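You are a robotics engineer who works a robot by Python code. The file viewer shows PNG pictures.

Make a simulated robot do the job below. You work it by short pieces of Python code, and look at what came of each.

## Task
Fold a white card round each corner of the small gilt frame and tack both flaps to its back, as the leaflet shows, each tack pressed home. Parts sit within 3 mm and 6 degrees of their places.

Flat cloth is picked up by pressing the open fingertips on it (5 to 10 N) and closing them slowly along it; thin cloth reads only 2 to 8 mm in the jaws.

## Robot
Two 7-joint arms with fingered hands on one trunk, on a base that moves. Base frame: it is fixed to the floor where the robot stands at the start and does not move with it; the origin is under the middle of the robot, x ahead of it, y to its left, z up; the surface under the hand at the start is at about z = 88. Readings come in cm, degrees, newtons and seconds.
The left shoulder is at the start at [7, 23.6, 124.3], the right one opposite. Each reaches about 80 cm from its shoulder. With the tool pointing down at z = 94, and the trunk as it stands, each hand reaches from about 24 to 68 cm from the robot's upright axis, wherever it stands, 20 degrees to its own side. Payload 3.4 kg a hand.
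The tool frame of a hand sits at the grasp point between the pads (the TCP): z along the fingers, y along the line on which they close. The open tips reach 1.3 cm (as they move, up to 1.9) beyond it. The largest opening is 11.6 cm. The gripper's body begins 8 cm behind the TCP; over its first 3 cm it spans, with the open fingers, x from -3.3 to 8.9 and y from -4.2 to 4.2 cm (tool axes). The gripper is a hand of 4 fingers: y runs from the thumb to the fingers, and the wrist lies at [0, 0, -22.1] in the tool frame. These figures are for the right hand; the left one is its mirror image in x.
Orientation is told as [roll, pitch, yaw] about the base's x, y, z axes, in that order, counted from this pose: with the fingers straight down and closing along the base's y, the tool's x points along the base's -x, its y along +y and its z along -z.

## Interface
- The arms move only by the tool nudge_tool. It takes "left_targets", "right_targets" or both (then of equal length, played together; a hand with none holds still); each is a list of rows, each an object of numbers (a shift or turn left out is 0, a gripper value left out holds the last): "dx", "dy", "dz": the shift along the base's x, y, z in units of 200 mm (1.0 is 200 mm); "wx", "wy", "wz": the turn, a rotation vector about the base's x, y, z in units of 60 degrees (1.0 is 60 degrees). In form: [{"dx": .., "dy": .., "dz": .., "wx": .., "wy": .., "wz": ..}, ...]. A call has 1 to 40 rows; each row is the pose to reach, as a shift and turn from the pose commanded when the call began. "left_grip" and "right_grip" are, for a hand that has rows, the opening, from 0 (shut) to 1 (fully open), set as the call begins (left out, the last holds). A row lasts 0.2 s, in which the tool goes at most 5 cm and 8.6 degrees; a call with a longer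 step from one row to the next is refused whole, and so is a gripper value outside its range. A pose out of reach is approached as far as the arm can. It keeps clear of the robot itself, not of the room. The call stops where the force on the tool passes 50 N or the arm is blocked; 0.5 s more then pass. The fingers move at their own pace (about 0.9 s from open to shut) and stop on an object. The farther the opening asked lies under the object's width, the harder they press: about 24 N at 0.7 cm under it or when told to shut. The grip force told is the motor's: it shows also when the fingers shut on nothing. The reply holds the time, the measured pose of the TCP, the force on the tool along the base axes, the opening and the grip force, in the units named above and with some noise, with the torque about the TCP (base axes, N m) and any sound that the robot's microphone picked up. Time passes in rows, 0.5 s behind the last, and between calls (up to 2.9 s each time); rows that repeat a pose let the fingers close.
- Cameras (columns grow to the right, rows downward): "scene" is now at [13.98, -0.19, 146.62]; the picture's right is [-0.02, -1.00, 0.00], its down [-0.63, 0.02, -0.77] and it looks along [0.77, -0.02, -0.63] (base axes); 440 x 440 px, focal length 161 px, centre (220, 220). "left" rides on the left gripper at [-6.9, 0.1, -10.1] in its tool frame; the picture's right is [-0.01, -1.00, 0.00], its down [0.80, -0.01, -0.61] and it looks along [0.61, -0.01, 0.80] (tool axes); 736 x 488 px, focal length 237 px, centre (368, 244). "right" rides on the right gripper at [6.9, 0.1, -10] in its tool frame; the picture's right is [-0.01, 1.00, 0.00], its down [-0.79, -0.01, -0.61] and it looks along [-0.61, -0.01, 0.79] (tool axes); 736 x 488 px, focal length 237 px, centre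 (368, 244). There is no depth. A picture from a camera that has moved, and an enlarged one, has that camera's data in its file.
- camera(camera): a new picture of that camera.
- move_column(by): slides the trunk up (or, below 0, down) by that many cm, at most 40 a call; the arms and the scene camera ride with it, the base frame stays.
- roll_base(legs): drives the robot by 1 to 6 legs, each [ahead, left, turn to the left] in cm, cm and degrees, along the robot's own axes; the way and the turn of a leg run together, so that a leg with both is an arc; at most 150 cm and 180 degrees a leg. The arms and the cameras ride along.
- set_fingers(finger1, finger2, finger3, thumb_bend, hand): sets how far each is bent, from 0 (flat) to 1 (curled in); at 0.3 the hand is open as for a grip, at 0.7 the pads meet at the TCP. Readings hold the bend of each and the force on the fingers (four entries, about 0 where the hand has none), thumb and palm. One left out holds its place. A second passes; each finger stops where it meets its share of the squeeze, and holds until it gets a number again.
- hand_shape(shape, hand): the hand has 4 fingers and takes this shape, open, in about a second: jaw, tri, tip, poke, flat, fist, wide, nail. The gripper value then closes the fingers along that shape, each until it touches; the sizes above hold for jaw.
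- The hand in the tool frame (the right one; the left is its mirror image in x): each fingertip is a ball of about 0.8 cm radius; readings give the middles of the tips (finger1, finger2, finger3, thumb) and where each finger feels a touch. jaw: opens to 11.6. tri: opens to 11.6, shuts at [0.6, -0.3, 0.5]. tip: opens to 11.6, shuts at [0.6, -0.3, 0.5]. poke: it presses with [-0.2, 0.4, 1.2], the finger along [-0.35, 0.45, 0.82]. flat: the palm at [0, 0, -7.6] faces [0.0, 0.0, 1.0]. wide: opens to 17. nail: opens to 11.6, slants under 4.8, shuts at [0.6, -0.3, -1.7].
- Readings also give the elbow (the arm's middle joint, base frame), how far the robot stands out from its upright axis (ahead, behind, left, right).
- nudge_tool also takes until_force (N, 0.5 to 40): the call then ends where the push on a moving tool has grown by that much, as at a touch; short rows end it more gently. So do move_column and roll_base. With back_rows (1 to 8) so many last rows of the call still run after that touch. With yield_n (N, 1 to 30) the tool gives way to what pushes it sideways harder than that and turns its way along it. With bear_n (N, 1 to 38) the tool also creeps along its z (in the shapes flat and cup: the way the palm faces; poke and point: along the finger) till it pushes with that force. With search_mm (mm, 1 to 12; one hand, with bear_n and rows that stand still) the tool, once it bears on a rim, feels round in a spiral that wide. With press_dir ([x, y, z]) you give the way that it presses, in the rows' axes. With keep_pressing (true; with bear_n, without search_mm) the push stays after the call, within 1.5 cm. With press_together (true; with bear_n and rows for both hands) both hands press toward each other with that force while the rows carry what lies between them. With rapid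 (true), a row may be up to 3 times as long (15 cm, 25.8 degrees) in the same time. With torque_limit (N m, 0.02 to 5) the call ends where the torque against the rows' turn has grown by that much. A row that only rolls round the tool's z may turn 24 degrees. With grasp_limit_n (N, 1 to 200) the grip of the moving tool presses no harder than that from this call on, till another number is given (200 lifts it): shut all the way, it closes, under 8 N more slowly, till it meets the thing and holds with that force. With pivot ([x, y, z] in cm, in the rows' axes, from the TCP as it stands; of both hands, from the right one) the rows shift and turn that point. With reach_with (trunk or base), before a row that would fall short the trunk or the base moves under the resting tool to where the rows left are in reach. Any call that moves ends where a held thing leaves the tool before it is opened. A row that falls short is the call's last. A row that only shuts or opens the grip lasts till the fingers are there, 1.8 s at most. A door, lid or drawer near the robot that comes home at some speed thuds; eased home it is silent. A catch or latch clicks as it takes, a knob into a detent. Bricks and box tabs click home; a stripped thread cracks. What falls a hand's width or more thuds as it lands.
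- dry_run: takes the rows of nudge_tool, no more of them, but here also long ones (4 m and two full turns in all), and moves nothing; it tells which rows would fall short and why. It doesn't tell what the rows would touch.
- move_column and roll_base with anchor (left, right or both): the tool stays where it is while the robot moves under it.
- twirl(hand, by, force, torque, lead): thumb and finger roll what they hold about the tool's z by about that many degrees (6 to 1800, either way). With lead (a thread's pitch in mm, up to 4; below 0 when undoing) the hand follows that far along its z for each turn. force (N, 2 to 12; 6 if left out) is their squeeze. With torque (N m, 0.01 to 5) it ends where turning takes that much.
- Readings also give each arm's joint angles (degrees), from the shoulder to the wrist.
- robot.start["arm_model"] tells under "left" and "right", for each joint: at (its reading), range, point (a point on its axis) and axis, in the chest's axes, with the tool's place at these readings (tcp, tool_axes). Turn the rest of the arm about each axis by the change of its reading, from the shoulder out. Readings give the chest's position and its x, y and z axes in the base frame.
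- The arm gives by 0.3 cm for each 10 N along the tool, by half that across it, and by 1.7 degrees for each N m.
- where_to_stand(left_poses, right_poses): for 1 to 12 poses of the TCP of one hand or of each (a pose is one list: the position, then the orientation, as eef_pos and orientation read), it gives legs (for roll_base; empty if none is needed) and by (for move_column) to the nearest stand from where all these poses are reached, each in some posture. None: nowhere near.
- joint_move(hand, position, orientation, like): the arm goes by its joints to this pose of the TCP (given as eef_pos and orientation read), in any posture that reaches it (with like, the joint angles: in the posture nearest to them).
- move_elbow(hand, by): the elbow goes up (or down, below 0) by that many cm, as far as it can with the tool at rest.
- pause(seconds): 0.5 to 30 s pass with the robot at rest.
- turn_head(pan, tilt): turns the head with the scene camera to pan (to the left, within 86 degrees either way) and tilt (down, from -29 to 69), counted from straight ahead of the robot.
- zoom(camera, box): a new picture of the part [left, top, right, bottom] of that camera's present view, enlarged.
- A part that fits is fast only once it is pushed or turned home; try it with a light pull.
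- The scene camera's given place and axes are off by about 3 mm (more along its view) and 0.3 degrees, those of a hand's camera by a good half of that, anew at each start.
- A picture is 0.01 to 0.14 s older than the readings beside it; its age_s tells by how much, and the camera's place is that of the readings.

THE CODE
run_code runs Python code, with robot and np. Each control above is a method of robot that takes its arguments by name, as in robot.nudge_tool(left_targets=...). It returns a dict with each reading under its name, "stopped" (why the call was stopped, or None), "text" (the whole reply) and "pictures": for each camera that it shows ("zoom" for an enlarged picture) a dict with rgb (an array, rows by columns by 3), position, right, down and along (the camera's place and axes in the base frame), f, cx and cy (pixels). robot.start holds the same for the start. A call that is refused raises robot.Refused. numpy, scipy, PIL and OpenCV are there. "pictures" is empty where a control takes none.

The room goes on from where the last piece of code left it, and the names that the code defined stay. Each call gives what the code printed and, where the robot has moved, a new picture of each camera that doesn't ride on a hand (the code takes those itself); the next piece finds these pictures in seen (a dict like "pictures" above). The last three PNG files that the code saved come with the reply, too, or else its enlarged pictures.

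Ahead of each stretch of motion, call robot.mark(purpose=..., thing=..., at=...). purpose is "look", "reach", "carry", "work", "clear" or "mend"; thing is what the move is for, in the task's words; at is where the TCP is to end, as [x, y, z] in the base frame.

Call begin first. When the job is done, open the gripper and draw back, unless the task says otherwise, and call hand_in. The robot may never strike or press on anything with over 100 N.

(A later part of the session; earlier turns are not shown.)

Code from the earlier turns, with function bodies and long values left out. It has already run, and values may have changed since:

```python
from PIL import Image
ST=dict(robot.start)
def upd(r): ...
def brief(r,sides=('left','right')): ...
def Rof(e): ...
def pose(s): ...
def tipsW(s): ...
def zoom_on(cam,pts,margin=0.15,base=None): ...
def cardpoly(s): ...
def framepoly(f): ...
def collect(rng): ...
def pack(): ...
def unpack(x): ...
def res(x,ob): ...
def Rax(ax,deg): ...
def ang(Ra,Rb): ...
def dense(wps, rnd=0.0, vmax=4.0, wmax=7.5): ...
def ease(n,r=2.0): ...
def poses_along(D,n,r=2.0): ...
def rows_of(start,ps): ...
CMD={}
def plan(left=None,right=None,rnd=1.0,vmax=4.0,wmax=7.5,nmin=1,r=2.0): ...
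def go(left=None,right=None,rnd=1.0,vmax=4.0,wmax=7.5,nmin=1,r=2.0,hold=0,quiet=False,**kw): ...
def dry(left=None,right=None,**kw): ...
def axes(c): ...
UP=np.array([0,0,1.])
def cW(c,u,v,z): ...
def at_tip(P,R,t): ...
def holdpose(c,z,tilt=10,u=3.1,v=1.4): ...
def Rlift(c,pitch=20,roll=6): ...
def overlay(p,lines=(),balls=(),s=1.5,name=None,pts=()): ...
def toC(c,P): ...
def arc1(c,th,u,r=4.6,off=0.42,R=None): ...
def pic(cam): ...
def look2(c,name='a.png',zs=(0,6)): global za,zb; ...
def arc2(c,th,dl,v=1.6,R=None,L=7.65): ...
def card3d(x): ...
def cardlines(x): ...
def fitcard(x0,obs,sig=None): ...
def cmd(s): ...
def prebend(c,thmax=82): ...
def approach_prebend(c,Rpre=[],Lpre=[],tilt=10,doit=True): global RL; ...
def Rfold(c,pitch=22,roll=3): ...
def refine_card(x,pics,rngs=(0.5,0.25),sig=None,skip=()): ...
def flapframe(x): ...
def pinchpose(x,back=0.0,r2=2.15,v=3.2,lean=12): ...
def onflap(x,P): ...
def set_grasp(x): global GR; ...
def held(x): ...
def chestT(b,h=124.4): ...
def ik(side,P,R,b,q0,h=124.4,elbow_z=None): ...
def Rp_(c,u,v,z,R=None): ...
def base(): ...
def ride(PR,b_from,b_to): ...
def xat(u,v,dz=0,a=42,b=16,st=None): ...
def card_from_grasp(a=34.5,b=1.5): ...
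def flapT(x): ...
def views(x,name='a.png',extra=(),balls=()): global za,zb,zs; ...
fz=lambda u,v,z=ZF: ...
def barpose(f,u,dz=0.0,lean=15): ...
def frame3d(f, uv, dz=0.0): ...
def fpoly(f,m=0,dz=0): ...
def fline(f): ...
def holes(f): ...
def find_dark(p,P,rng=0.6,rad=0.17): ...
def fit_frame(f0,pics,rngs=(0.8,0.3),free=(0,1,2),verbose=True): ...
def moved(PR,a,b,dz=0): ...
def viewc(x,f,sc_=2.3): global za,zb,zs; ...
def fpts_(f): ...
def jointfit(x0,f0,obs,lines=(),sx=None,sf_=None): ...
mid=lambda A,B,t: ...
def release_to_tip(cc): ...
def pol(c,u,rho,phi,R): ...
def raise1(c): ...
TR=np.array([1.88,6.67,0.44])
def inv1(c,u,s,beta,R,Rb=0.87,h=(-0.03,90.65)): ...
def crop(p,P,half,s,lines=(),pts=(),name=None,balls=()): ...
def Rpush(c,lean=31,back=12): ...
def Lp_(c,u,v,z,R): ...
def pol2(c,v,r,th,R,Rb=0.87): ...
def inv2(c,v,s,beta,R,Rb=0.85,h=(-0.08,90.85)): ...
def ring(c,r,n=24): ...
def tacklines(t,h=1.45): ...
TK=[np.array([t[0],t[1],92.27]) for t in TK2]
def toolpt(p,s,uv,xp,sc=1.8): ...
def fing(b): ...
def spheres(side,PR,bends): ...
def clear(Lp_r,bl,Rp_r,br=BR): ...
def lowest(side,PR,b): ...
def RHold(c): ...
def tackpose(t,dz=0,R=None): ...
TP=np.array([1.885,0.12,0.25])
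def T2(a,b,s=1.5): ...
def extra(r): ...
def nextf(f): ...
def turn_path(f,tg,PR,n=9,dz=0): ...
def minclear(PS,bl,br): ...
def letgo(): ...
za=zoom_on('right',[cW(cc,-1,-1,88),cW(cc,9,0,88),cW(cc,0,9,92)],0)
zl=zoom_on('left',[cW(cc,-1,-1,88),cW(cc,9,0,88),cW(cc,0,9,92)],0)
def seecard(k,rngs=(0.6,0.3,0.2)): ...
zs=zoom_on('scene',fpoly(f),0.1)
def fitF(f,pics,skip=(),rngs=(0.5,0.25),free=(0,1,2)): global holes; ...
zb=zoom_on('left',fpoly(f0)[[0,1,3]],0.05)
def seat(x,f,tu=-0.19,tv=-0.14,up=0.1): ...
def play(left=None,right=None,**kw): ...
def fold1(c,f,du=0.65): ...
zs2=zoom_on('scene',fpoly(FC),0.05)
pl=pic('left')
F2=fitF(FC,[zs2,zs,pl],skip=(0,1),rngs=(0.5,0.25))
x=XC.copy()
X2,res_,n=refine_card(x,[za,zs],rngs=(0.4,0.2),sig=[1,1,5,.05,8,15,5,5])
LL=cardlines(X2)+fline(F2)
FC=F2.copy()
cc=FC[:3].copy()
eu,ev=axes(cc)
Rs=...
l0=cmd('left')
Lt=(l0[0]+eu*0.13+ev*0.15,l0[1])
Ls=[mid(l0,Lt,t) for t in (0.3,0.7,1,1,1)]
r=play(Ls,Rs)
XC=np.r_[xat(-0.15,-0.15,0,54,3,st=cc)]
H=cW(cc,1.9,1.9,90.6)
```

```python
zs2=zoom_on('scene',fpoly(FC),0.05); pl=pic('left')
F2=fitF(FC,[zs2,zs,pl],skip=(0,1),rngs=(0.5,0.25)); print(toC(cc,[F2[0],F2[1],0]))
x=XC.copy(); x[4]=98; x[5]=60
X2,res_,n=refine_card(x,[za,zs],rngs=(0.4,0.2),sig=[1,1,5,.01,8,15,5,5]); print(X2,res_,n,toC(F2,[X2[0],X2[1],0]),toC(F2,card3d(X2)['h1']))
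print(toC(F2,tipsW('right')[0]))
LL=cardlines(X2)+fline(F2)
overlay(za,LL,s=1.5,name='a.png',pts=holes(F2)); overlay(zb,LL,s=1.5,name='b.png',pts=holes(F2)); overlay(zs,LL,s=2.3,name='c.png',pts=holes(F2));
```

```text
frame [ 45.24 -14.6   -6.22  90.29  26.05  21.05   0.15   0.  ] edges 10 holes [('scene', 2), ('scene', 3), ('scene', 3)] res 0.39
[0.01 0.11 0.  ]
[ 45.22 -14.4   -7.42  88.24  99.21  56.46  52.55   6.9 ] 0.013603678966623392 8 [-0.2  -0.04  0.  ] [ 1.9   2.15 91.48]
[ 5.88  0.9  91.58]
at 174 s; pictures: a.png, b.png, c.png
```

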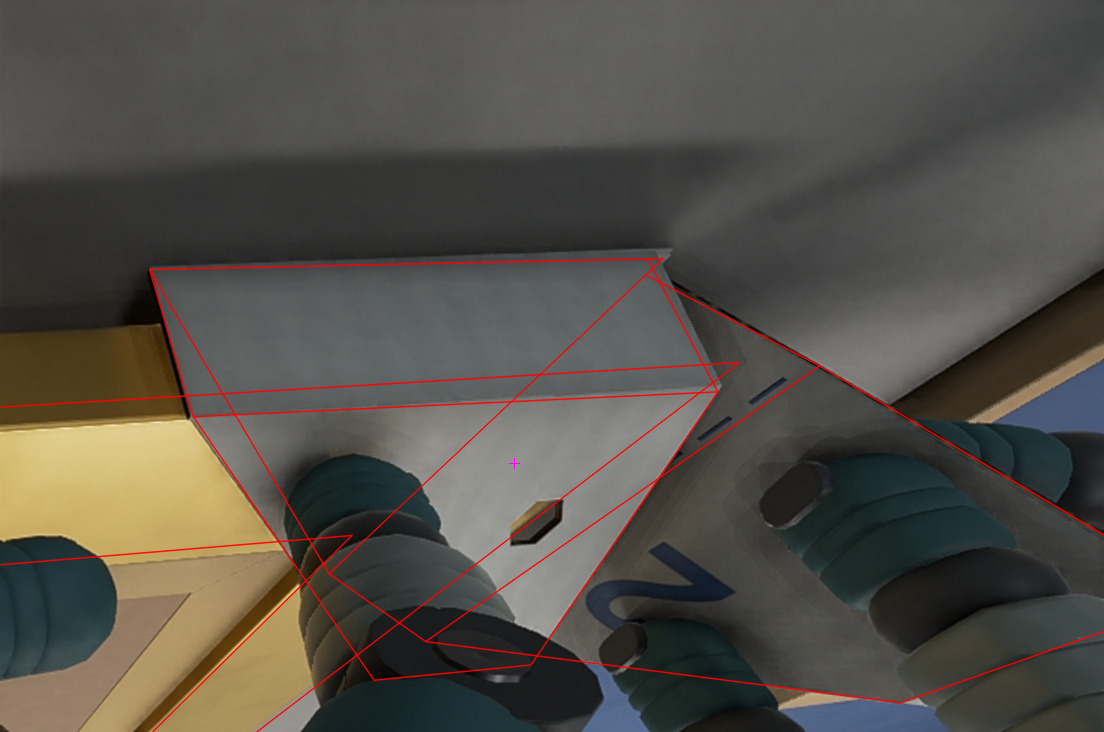

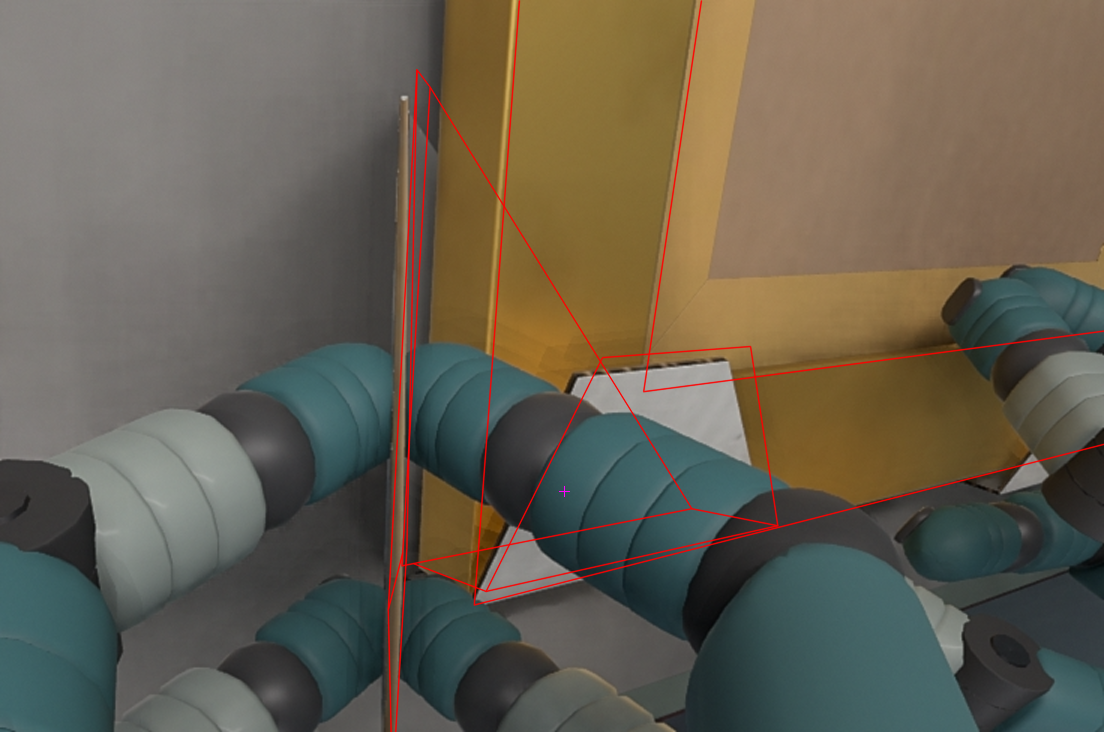

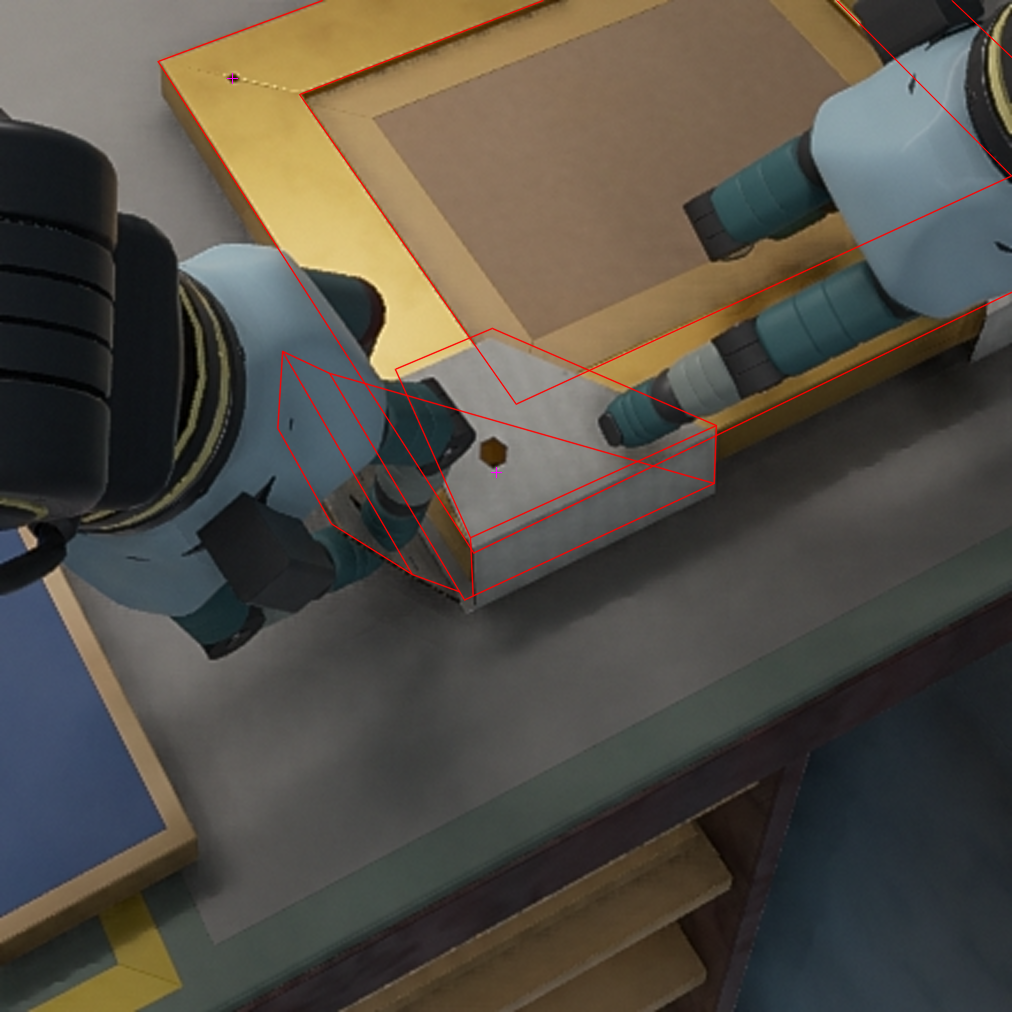

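```python
FC=F2.copy(); cc=FC[:3].copy(); eu,ev=axes(cc)
l0=cmd('left'); Lt=(l0[0]+eu*0.03+ev*0.32,l0[1]); Ls=[mid(l0,Lt,t) for t in (0.5,1,1,1,1)]
r0=cmd('right'); Rt=(r0[0]+eu*0.25+ev*0.1-UP*0.55,r0[1]); Rs=[(r0[0]+UP*0.1,r0[1]),(r0[0]+UP*0.1,r0[1])]+[mid(r0,Rt,t) for t in (0.35,0.75,1)]
robot.mark(purpose='work',thing='flap 1 of the white card',at=list(map(float,Rs[-1][0])))
r=play(Ls,Rs); print(r['right_fingertips'][0],toC(cc,tipsW('right')))
XC=np.r_[xat(-0.15,-0.15,0,54,3,st=cc)]; XC[4:6]=93,87; viewc(XC,FC)
H=cW(cc,1.9,1.9,90.6); crop(zoom_on('scene',[H],0),H,450,6,name='c.png',pts=holes(FC));
```

```text
t 175.5 stopped None
  left [48.52, -12.11, 92.64] [-31.0, -9.2, 0.6] F [-2.4, 2.1, 1.0] w 0.03 gf 21.9 ff [17.2, 23.8, 22.0, 0.0, 18.6, 0.0] elbow [53.16, 26.71, 123.04] q [90.2, 25.9, -112.8, 104.3, -123.2, 44.6, 35.5]
  right [46.91, -27.99, 91.05] [8.7, -26.0, -6.5] F [1.9, 1.2, 3.6] w 3.82 gf 2.5 ff [4.3, 0.0, 0.1, 0.0, 0.1, 0.0] elbow [7.02, -33.66, 115.93] q [65.3, 47.4, -80.0, 91.0, -105.8, 54.6, 104.9]
[]
[1.84, 7.21, 0.08] [[ 5.98  1.05 91.15]
 [12.09  4.96 91.58]
 [14.06  5.08 91.32]
 [11.07  0.31 92.53]]
at 176 s; pictures: scene, a.png, b.png, c.png
```

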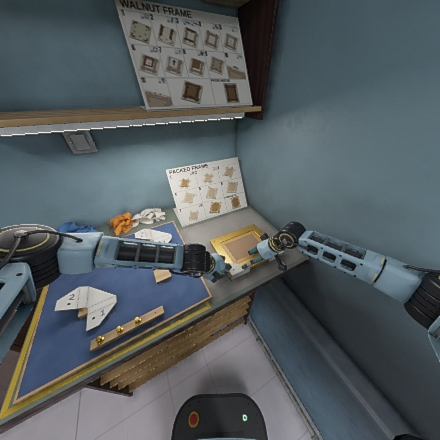

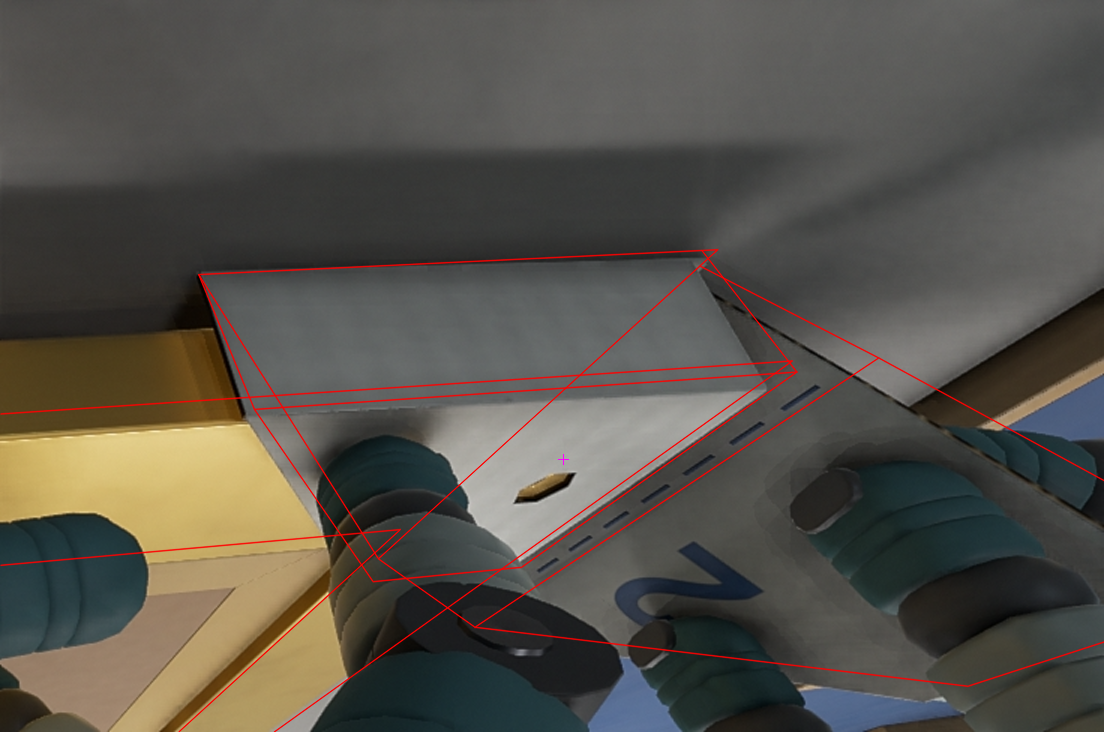

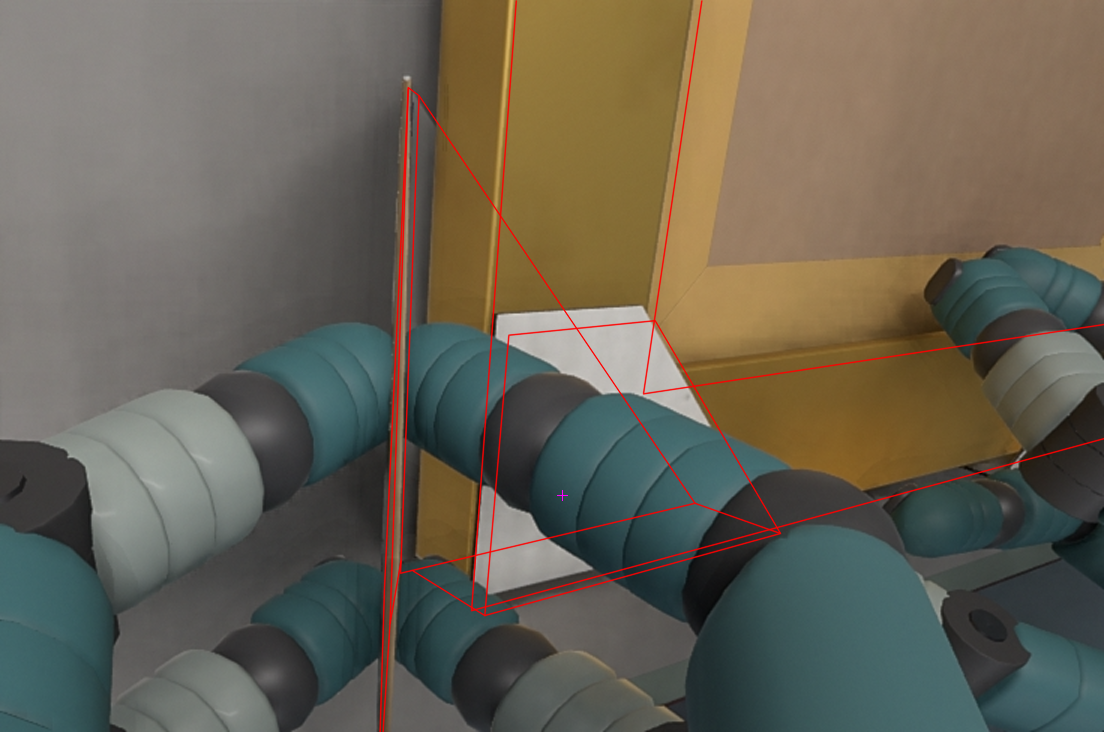

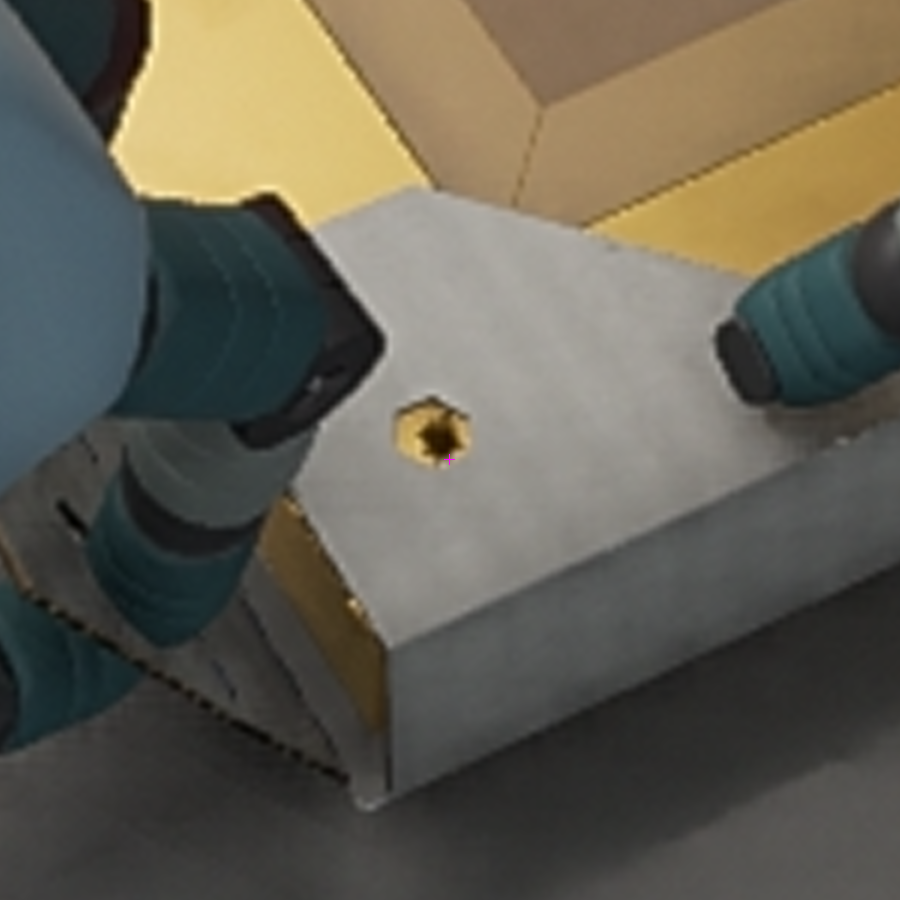

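```python
zs2=zoom_on('scene',fpoly(FC),0.05); pl=pic('left')
F2=fitF(FC,[zs2,zs,pl],skip=(0,1),rngs=(0.5,0.25)); print(toC(cc,[F2[0],F2[1],0])); FC=F2.copy(); cc=FC[:3].copy(); print(toC(cc,tipsW('right')[0]))
def fold2(c,cu=-0.2):
    R=Rpush(c); eu,ev=axes(c); k=np.r_[c[:2]+(eu*cu)[:2],c[2]]
    W=[mid(cmd('left'),pol2(k,1.6,4.9,49,R),0.35),pol2(k,1.9,5.0,50,R),pol2(k,3.0,5.3,55,R),pol2(k,4.0,5.5,62,R),pol2(k,4.4,5.7,72,R),pol2(k,4.45,5.7,82,R)]
    W+=[inv2(c,4.45+0.15*t,3.1-1.25*t,90*t,R,h=(-0.1,90.85)) for t in (0,0.14,0.28,0.42,0.56,0.7,0.85,1.0)]
    W.append((W[-1][0]-UP*0.3,R))
    robot.mark(purpose='work',thing='flap 2 of the white card',at=list(map(float,W[-1][0])))
    r=play(left=W,left_grip=0.22); print(r['left_fingertips'],toC(c,tipsW('left')),toC(c,tipsW('right')[0]),r['right_wrist_force'])
def seeholes(name='a.png'):
    H=cW(cc,1.9,1.9,90.6); zl=zoom_on('left',[H],0); zs1=zoom_on('scene',[H],0)
    Image.fromarray(np.hstack([crop(zl,H,300,4),crop(zs1,H,300,8)])).save(name)
Lend=inv2(cc,4.6,1.85,90,Rpush(cc)); print(clear(Lend,[.61]*4,pose('right'),ST['right_bend']))
fold2(cc)
XC=np.r_[FC[:3],88.24,90,90,90,90]; viewc(XC,FC); seeholes('b.png')
```

```text
frame [ 45.35 -14.63  -6.4   90.29  26.05  21.05   0.15   0.  ] edges 9 holes [('scene', 2), ('scene', 3), ('scene', 3)] res 0.38
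[0.02 0.11 0.  ]
[ 5.96  0.96 91.15]
(np.float64(2.47), 'f3d', 'f2p')
t 179.2 stopped None
  left [51.15, -18.68, 93.42] [-31.6, -10.0, 0.0] F [0.9, 0.6, 1.6] w 2.69 gf 0.0 ff [0.1, 2.1, 0.1, 0.1, 0.0, 0.0] elbow [51.55, 21.48, 122.99] q [90.0, 14.9, -111.1, 85.8, -111.9, 41.8, 24.1]
[]
[[-1.95, 2.02, 0.4], [1.85, 2.0, 0.47], [1.9, -2.16, 0.42], [-1.8, -2.08, 0.44]] [[ 1.64  8.2  92.38]
 [ 2.11  4.5  91.67]
 [ 5.65  4.46 93.85]
 [ 5.19  8.08 94.44]] [ 5.88  0.9  91.04] [-0.5, 0.4, 4.1]
at 179 s; pictures: scene, a.png, c.png, b.png
```

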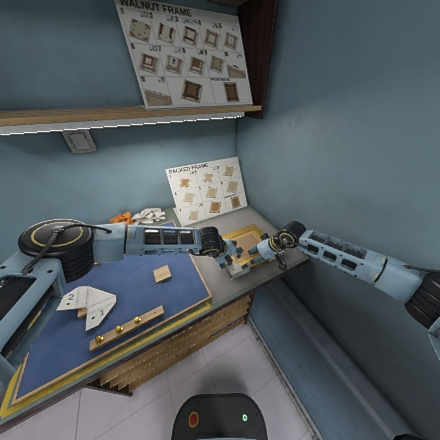

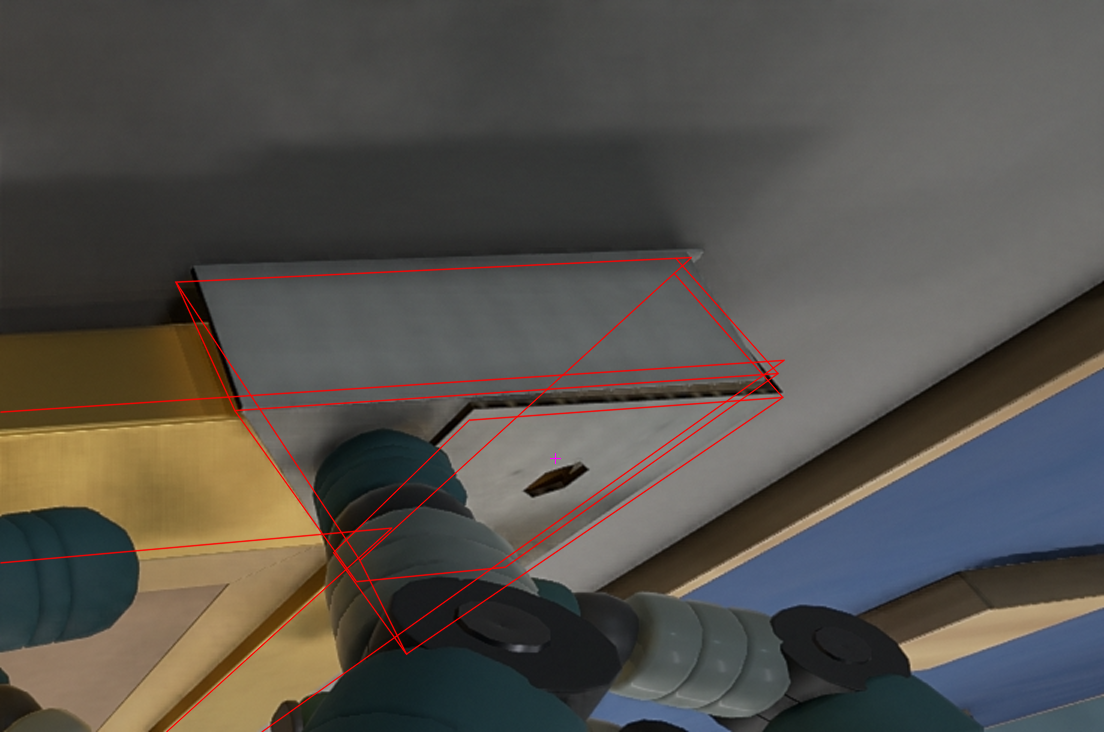

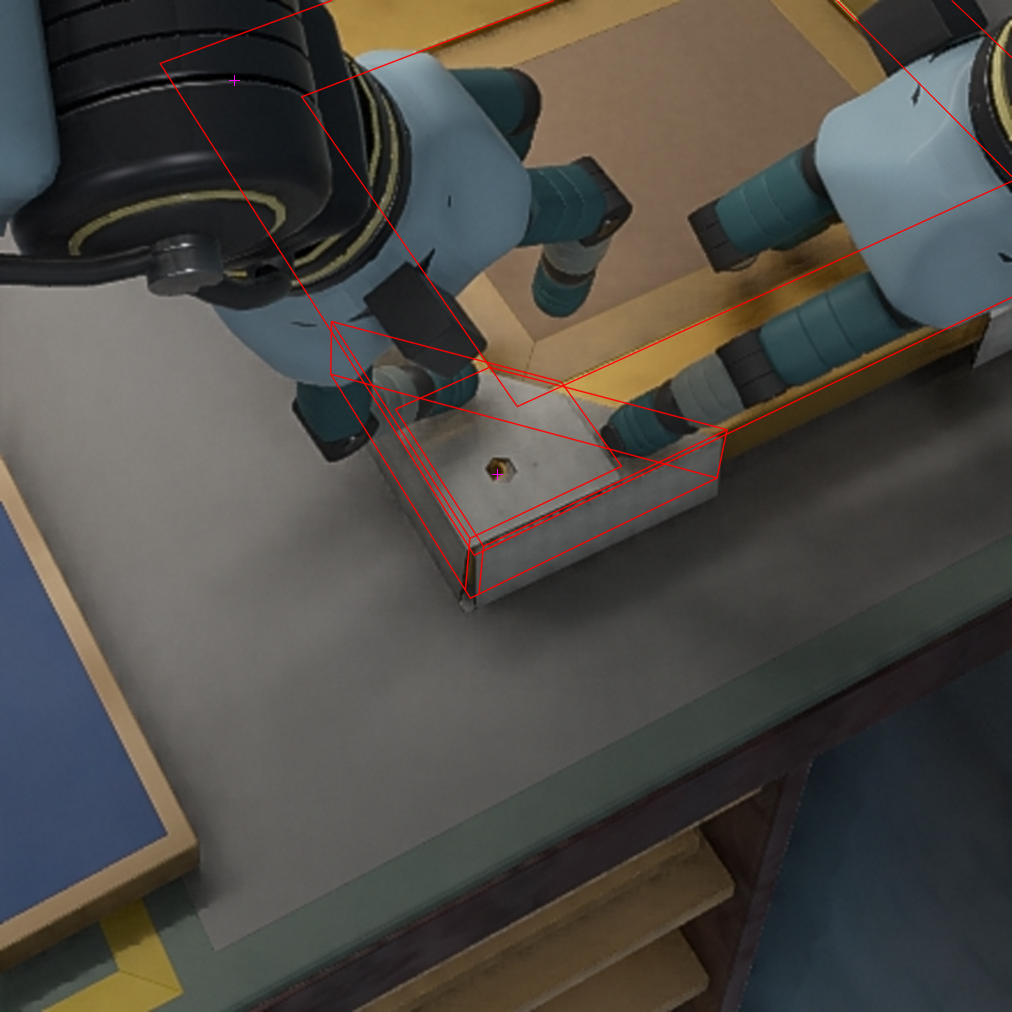

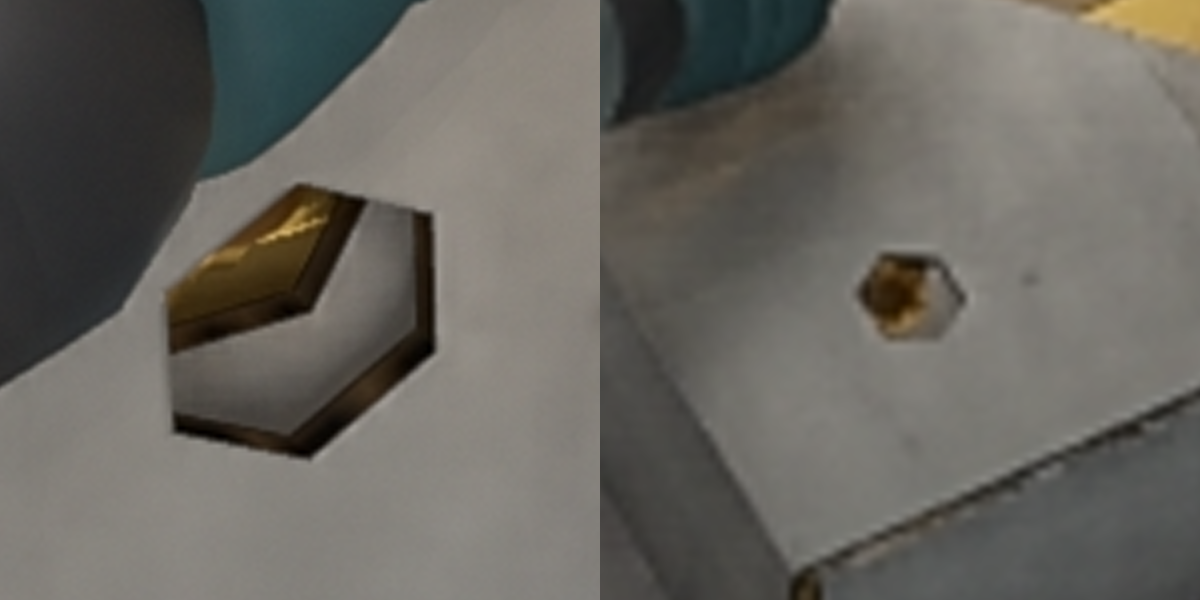

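```python
def hop(c):
    global TR
    TR=np.array(ST['right_fingertips'][0]); RH=RHold(c); pR,RR=cmd('right'); t0=toC(c,pR+RR@TR)
    Wr=[Rp_(c,t0[0]+0.1,t0[1],92.1,RR),Rp_(c,4.35,1.8,92.3,RH),Rp_(c,4.35,1.8,91.0,RH)]
    print(clear(pose('left'),ST['left_bend'],Wr[1],ST['right_bend']),clear(pose('left'),ST['left_bend'],Wr[2],ST['right_bend']))
    l0=cmd('left')
    robot.mark(purpose='work',thing='flaps of the white card',at=list(map(float,Wr[-1][0])))
    r=go(right=Wr,rnd=0.6,vmax=1.0)
    print(toC(c,tipsW('right')),r['right_fingertips'][0],r['left_wrist_force'])
hop(cc); viewc(XC,FC); seeholes('b.png')
def totack(i,do=True):
    global TP
    TP=np.array([1.9,0,0.45]); p0,R0l=cmd('left'); eu,ev=axes(cc); T1=tackpose(TK[i],2.2)
    Wl=[(p0+UP*3.5-eu*1.2,R0l),(np.r_[(p0[:2]*0.35+T1[0][:2]*0.65),99.0],mid((p0,R0l),T1,0.7)[1]),(T1[0]+UP*2.5,T1[1]),T1]
    d=dry(left=Wl,rnd=2.0)
    if not do or 'every row' not in d['text']: return
    robot.mark(purpose='reach',thing='tack',at=list(map(float,tackpose(TK[i])[0])))
    r=go(left=Wl,rnd=2.0); print(r['left_fingertips'],r['right_wrist_force'],tipsW('left'))
    global zl,zs
    zl=zoom_on('left',[TK[i]],0); zs=zoom_on('scene',[TK[i]],0)
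    overlay(zl,tacklines(TK[i]),s=1.5,name='a.png'); overlay(zs,sum([tacklines(t) for t in TK],[]),[(b,0.8) for b in tipsW('left')],s=2.2,name='b.png')
    H=cW(cc,1.9,1.9,90.6); crop(zoom_on('scene',[H],0),H,400,5,name='c.png')
def tacklines(t,h=1.35): return [ring(t,0.63),ring(np.array(t)-[0,0,h],0.86)]
```

```text
(np.float64(1.37), 'f3d', 'f2p') (np.float64(1.42), 'f3d', 'f2p')
t 181.0 stopped None
  right [45.87, -26.69, 91.35] [9.3, -26.1, -21.3] F [0.5, -1.8, 4.8] w 3.65 gf 3.4 ff [5.1, 0.0, 0.0, 0.0, 0.1, 0.0] elbow [6.03, -33.31, 115.92] q [64.7, 48.8, -81.5, 99.9, -118.9, 56.5, 131.6]
   miss right [-0.16  0.01  0.42] 0.37
    ["right joints allow a turn about the tool's z of: [40.0, -320.0]"]
[[ 4.72  1.59 91.36]
 [11.38  3.91 91.89]
 [13.32  3.54 91.61]
 [ 9.25 -0.34 92.84]] [1.9, 6.96, 0.19] [0.3, -1.3, 4.6]
at 181 s; pictures: scene, a.png, c.png, b.png
```

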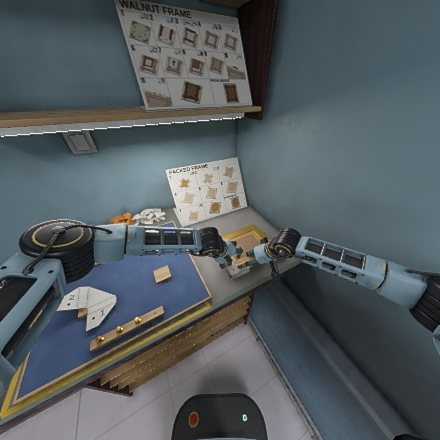

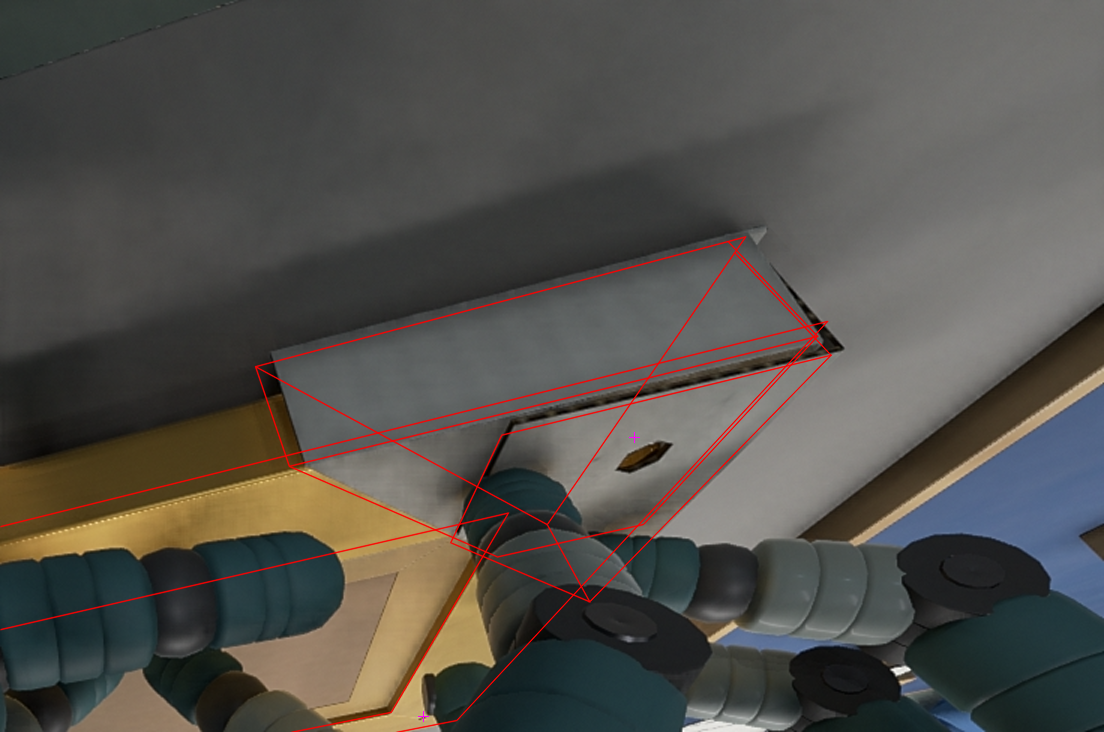

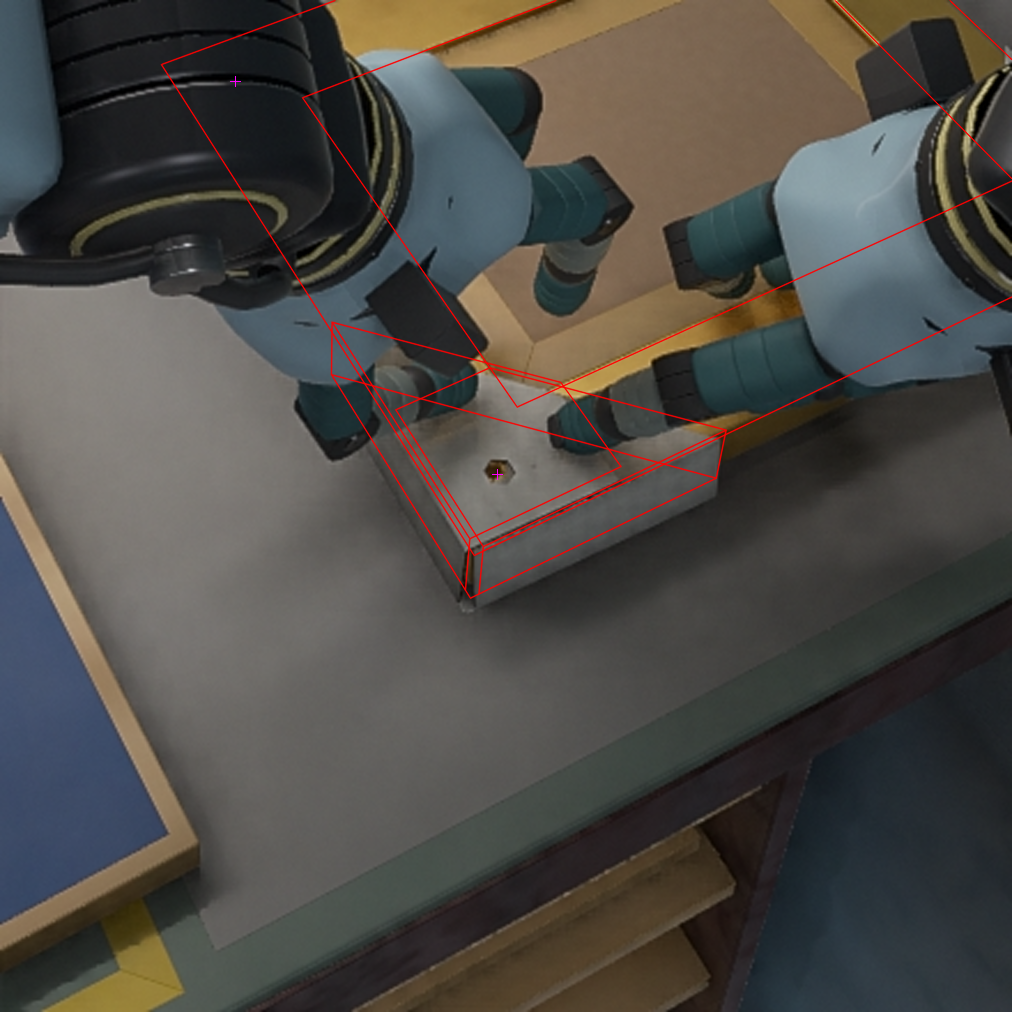

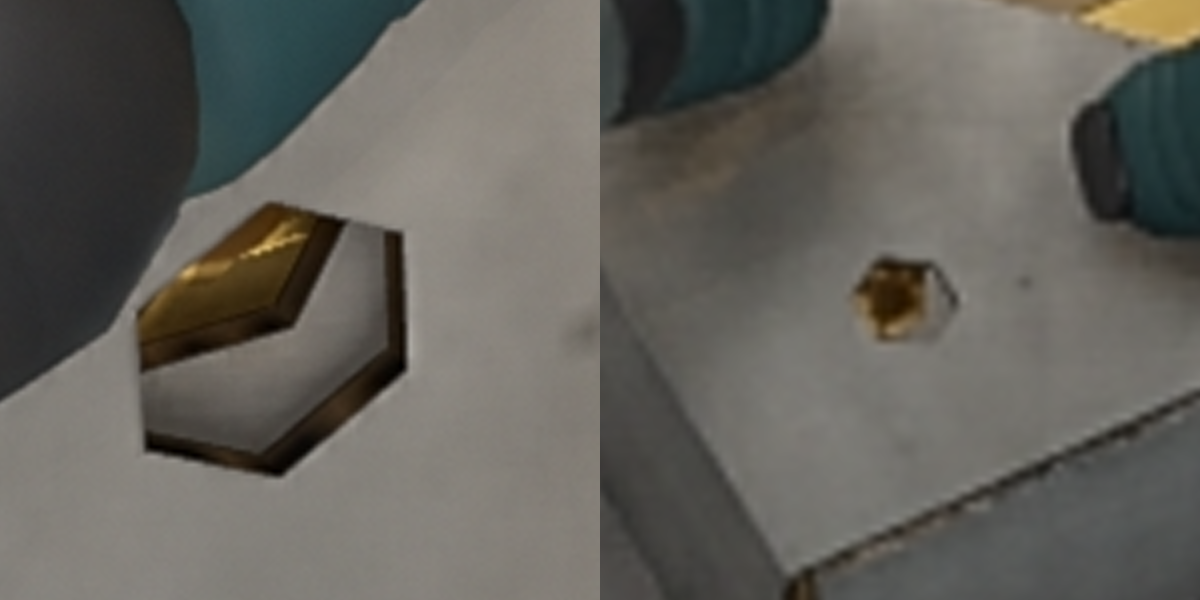

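```python
totack(2)
```

```text
13 rows: every row is in reach
left fingertips at the last pose, as now bent (base frame): [[51.6, 22.0, 93.9], [48.0, 20.7, 93.9], [49.5, 16.8, 93.9], [53.0, 18.1, 93.9]]
t 184.9 stopped None
  left [50.67, 19.39, 94.1] [-0.1, 0.2, 19.9] F [-0.2, -1.0, -0.4] w 2.72 gf 0.0 ff [0.0, 0.0, 0.0, 0.1, 0.1, 0.1] elbow [47.95, 48.61, 125.11] q [106.0, 74.2, -123.1, 132.8, -99.0, 73.9, 21.1]
   miss left [ 0.12  0.01 -0.23] 0.24
    ["left joints allow a turn about the tool's z of: [190.0, -150.0]"]
[[-1.9, 2.08, 0.43], [1.92, 2.04, 0.43], [1.9, -2.16, 0.42], [-1.8, -2.08, 0.44]] [-0.9, -1.1, 5.6] [[51.75 21.99 93.66]
 [48.17 20.65 93.67]
 [49.62 16.71 93.69]
 [53.07 18.05 93.66]]
at 185 s; pictures: scene, a.png, b.png, c.png
```

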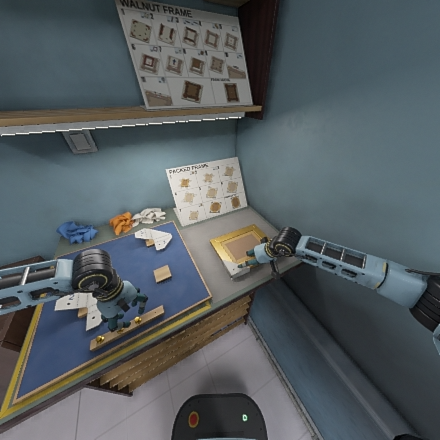

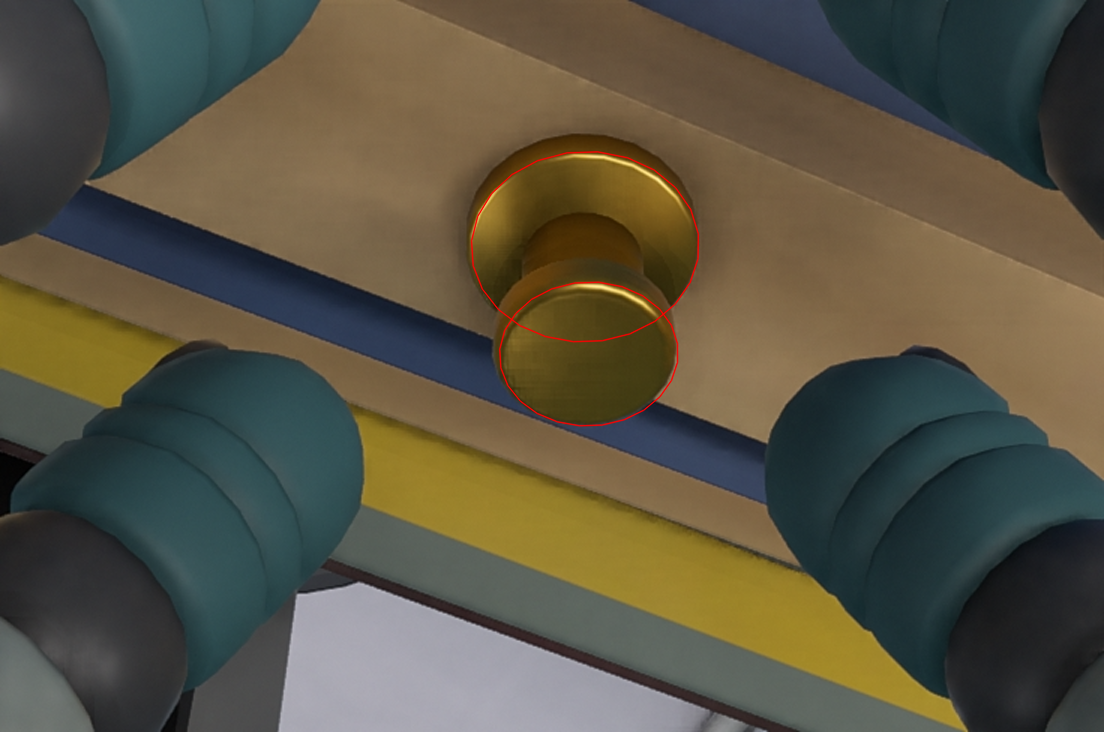

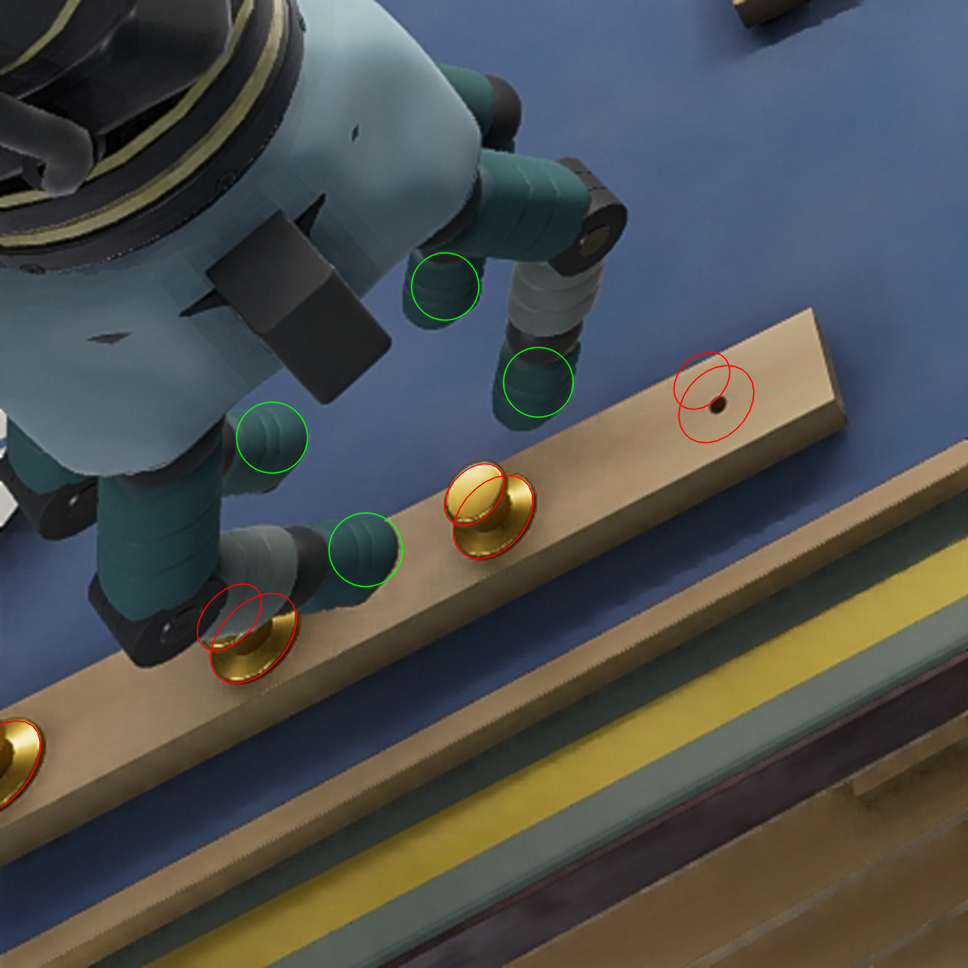

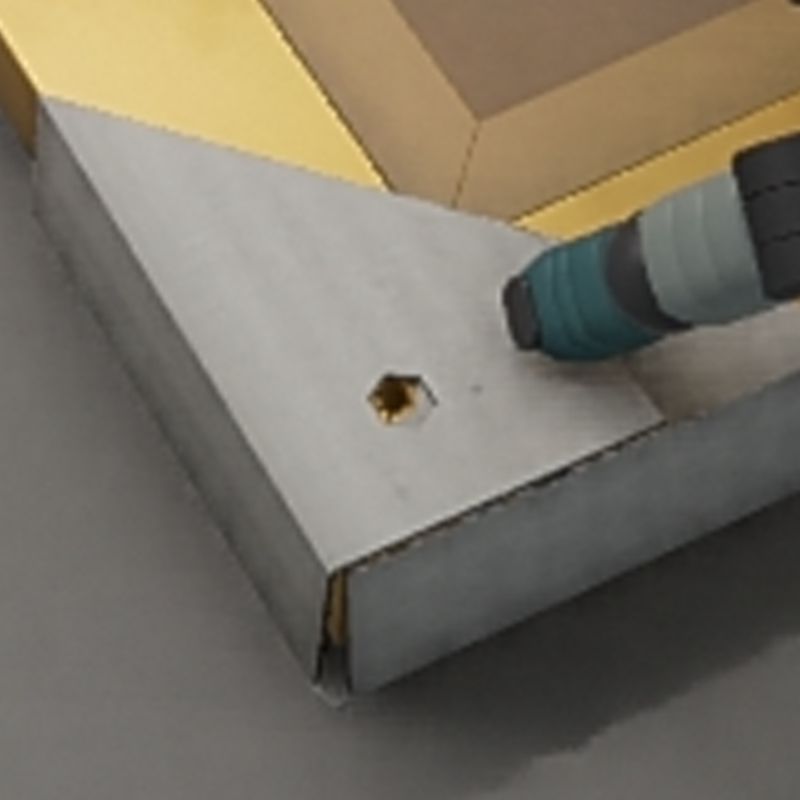

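```python
def grabtack(i):
    global TP
    tw=tipsW('left'); c=(tw[1]+tw[2])/2; d=np.r_[TK[i][:2]+[0.02,0],91.8]-c; print('shift',d); p0,R0l=cmd('left')
    robot.mark(purpose='reach',thing='tack',at=list(map(float,p0+d)))
    r=go(left=[(p0+d,R0l)],vmax=1.2,r=1.5)
    r=upd(robot.nudge_tool(left_targets=[{}],left_grip=0.0,grasp_limit_n=16)); brief(r,['left']); print(r['left_fingertips'],r['left_touch'])
    ft=np.array(r['left_fingertips']); TP=(ft[1]+ft[2])/2
    return 0.25<r['left_gripper_width']<0.9 and min(r['left_finger forces'][1:3])>4
def carrytack():
    global za,zl,zs
    RT=Rof([0,0,cc[2]+90]); p0,R0l=cmd('left'); eu,ev=axes(cc)
    Hh=at_tip(cW(cc,1.9,1.95,94.35),RT,TP)
    Wl=[(p0+UP*3.2,R0l),(np.r_[p0[:2]*0.5+Hh[0][:2]*0.5,97.5],mid((p0,R0l),Hh,0.6)[1]),(Hh[0]+UP*1.5-eu*2,RT),Hh]
    print(clear(Hh,[.72,.68,.7,.72],pose('right'),ST['right_bend']))
    d=dry(left=Wl,rnd=0.9,vmax=3.5,r=3)
    if 'every row' not in d['text']: return
    robot.mark(purpose='carry',thing='tack',at=list(map(float,Hh[0]-UP*3)))
    r=go(left=Wl,rnd=0.9,vmax=3.5,r=3); print(r['left_fingertips'],r['right_wrist_force'],toC(cc,tipsW('left')))
    Hm=cW(cc,2,2,92.0); za=zoom_on('right',[Hm],0); zl=zoom_on('left',[Hm],0)
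    overlay(za,s=1.5,name='a.png'); overlay(zl,s=1.5,name='b.png'); crop(zl,cW(cc,1.9,1.9,91.2),400,5,name='c.png')
if grabtack(2): carrytack()
```

```text
shift [-0.11  0.04 -1.88]
t 186.0 stopped None
  left [50.5, 19.53, 92.3] [-0.1, 0.1, 19.9] F [-0.9, -0.8, -0.2] w 2.72 gf 0.1 ff [0.1, 0.0, 0.0, 0.1, 0.0, 0.0] elbow [48.42, 48.33, 124.81] q [103.3, 73.2, -124.3, 131.8, -101.9, 71.3, 21.8]
   miss left [ 0.06  0.11 -0.15] 0.17
    ["left joints allow a turn about the tool's z of: [190.0, -150.0]"]
t 188.1 stopped None
  left [50.48, 19.52, 92.28] [-0.1, 0.1, 19.9] F [0.0, -1.5, 0.2] w 0.08 gf 15.9 ff [0.0, 14.6, 14.8, 0.1, 0.1, 0.1] elbow [48.42, 48.33, 124.81] q [103.2, 73.2, -124.3, 131.9, -102.0, 71.3, 21.9]
[[-1.93, 0.59, 0.39], [1.83, 0.85, 0.41], [1.93, -1.19, 0.44], [-1.84, -0.36, 0.3]] [None, [1.94, 0.49, 0.32], [1.87, -0.78, 0.28], None]
at 188 s; pictures: scene
```

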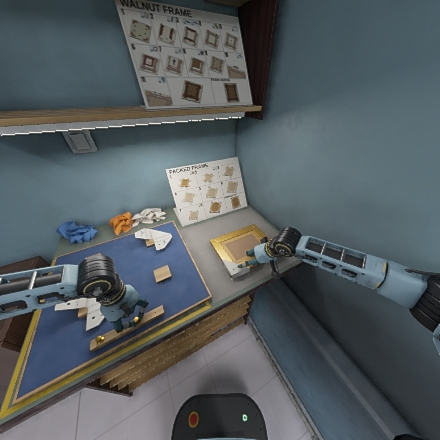

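```python
zg=zoom_on('left',[TK[2]],0)
ft=np.array(ST['left_fingertips'])
if 1.8<ft[1,1]-ft[2,1]<2.4: carrytack()
overlay(zg,tacklines(TK[2]),s=1.0,name='d.png'); A=np.array(Image.open('c.png')); Image.fromarray(A).save('c.png'); overlay(za,s=1.5,name='a.png'); overlay(zl,s=1.5,name='b.png');
```

```text
(np.float64(2.35), 'f2d', 'f1d')
14 rows: every row is in reach
left fingertips at the last pose, as now bent (base frame): [[46.7, -12.9, 94.3], [46.0, -16.6, 94.3], [48.0, -16.8, 94.3], [47.7, -13.1, 94.4]]
t 192.4 stopped None
  left [47.18, -14.77, 94.61] [0.1, 0.1, 83.5] F [0.3, 0.6, -0.4] w 0.08 gf 16.2 ff [0.0, 16.6, 16.3, 0.0, 0.1, 0.1] elbow [47.68, 15.15, 123.66] q [90.9, 0.1, -105.3, 65.6, -82.8, 76.3, 90.6]
   miss left [ 0.07  0.07 -0.17] 0.17
    ["left joints allow a turn about the tool's z of: [260.0, -80.0]"]
[[-1.93, 0.59, 0.39], [1.83, 0.85, 0.41], [1.93, -1.19, 0.44], [-1.84, -0.36, 0.3]] [-0.2, -1.2, 6.0] [[-1.99  1.25 94.22]
 [ 1.77  0.98 94.2 ]
 [ 1.87  3.02 94.17]
 [-1.9   2.2  94.31]]
at 193 s; pictures: scene, c.png, a.png, b.png
```

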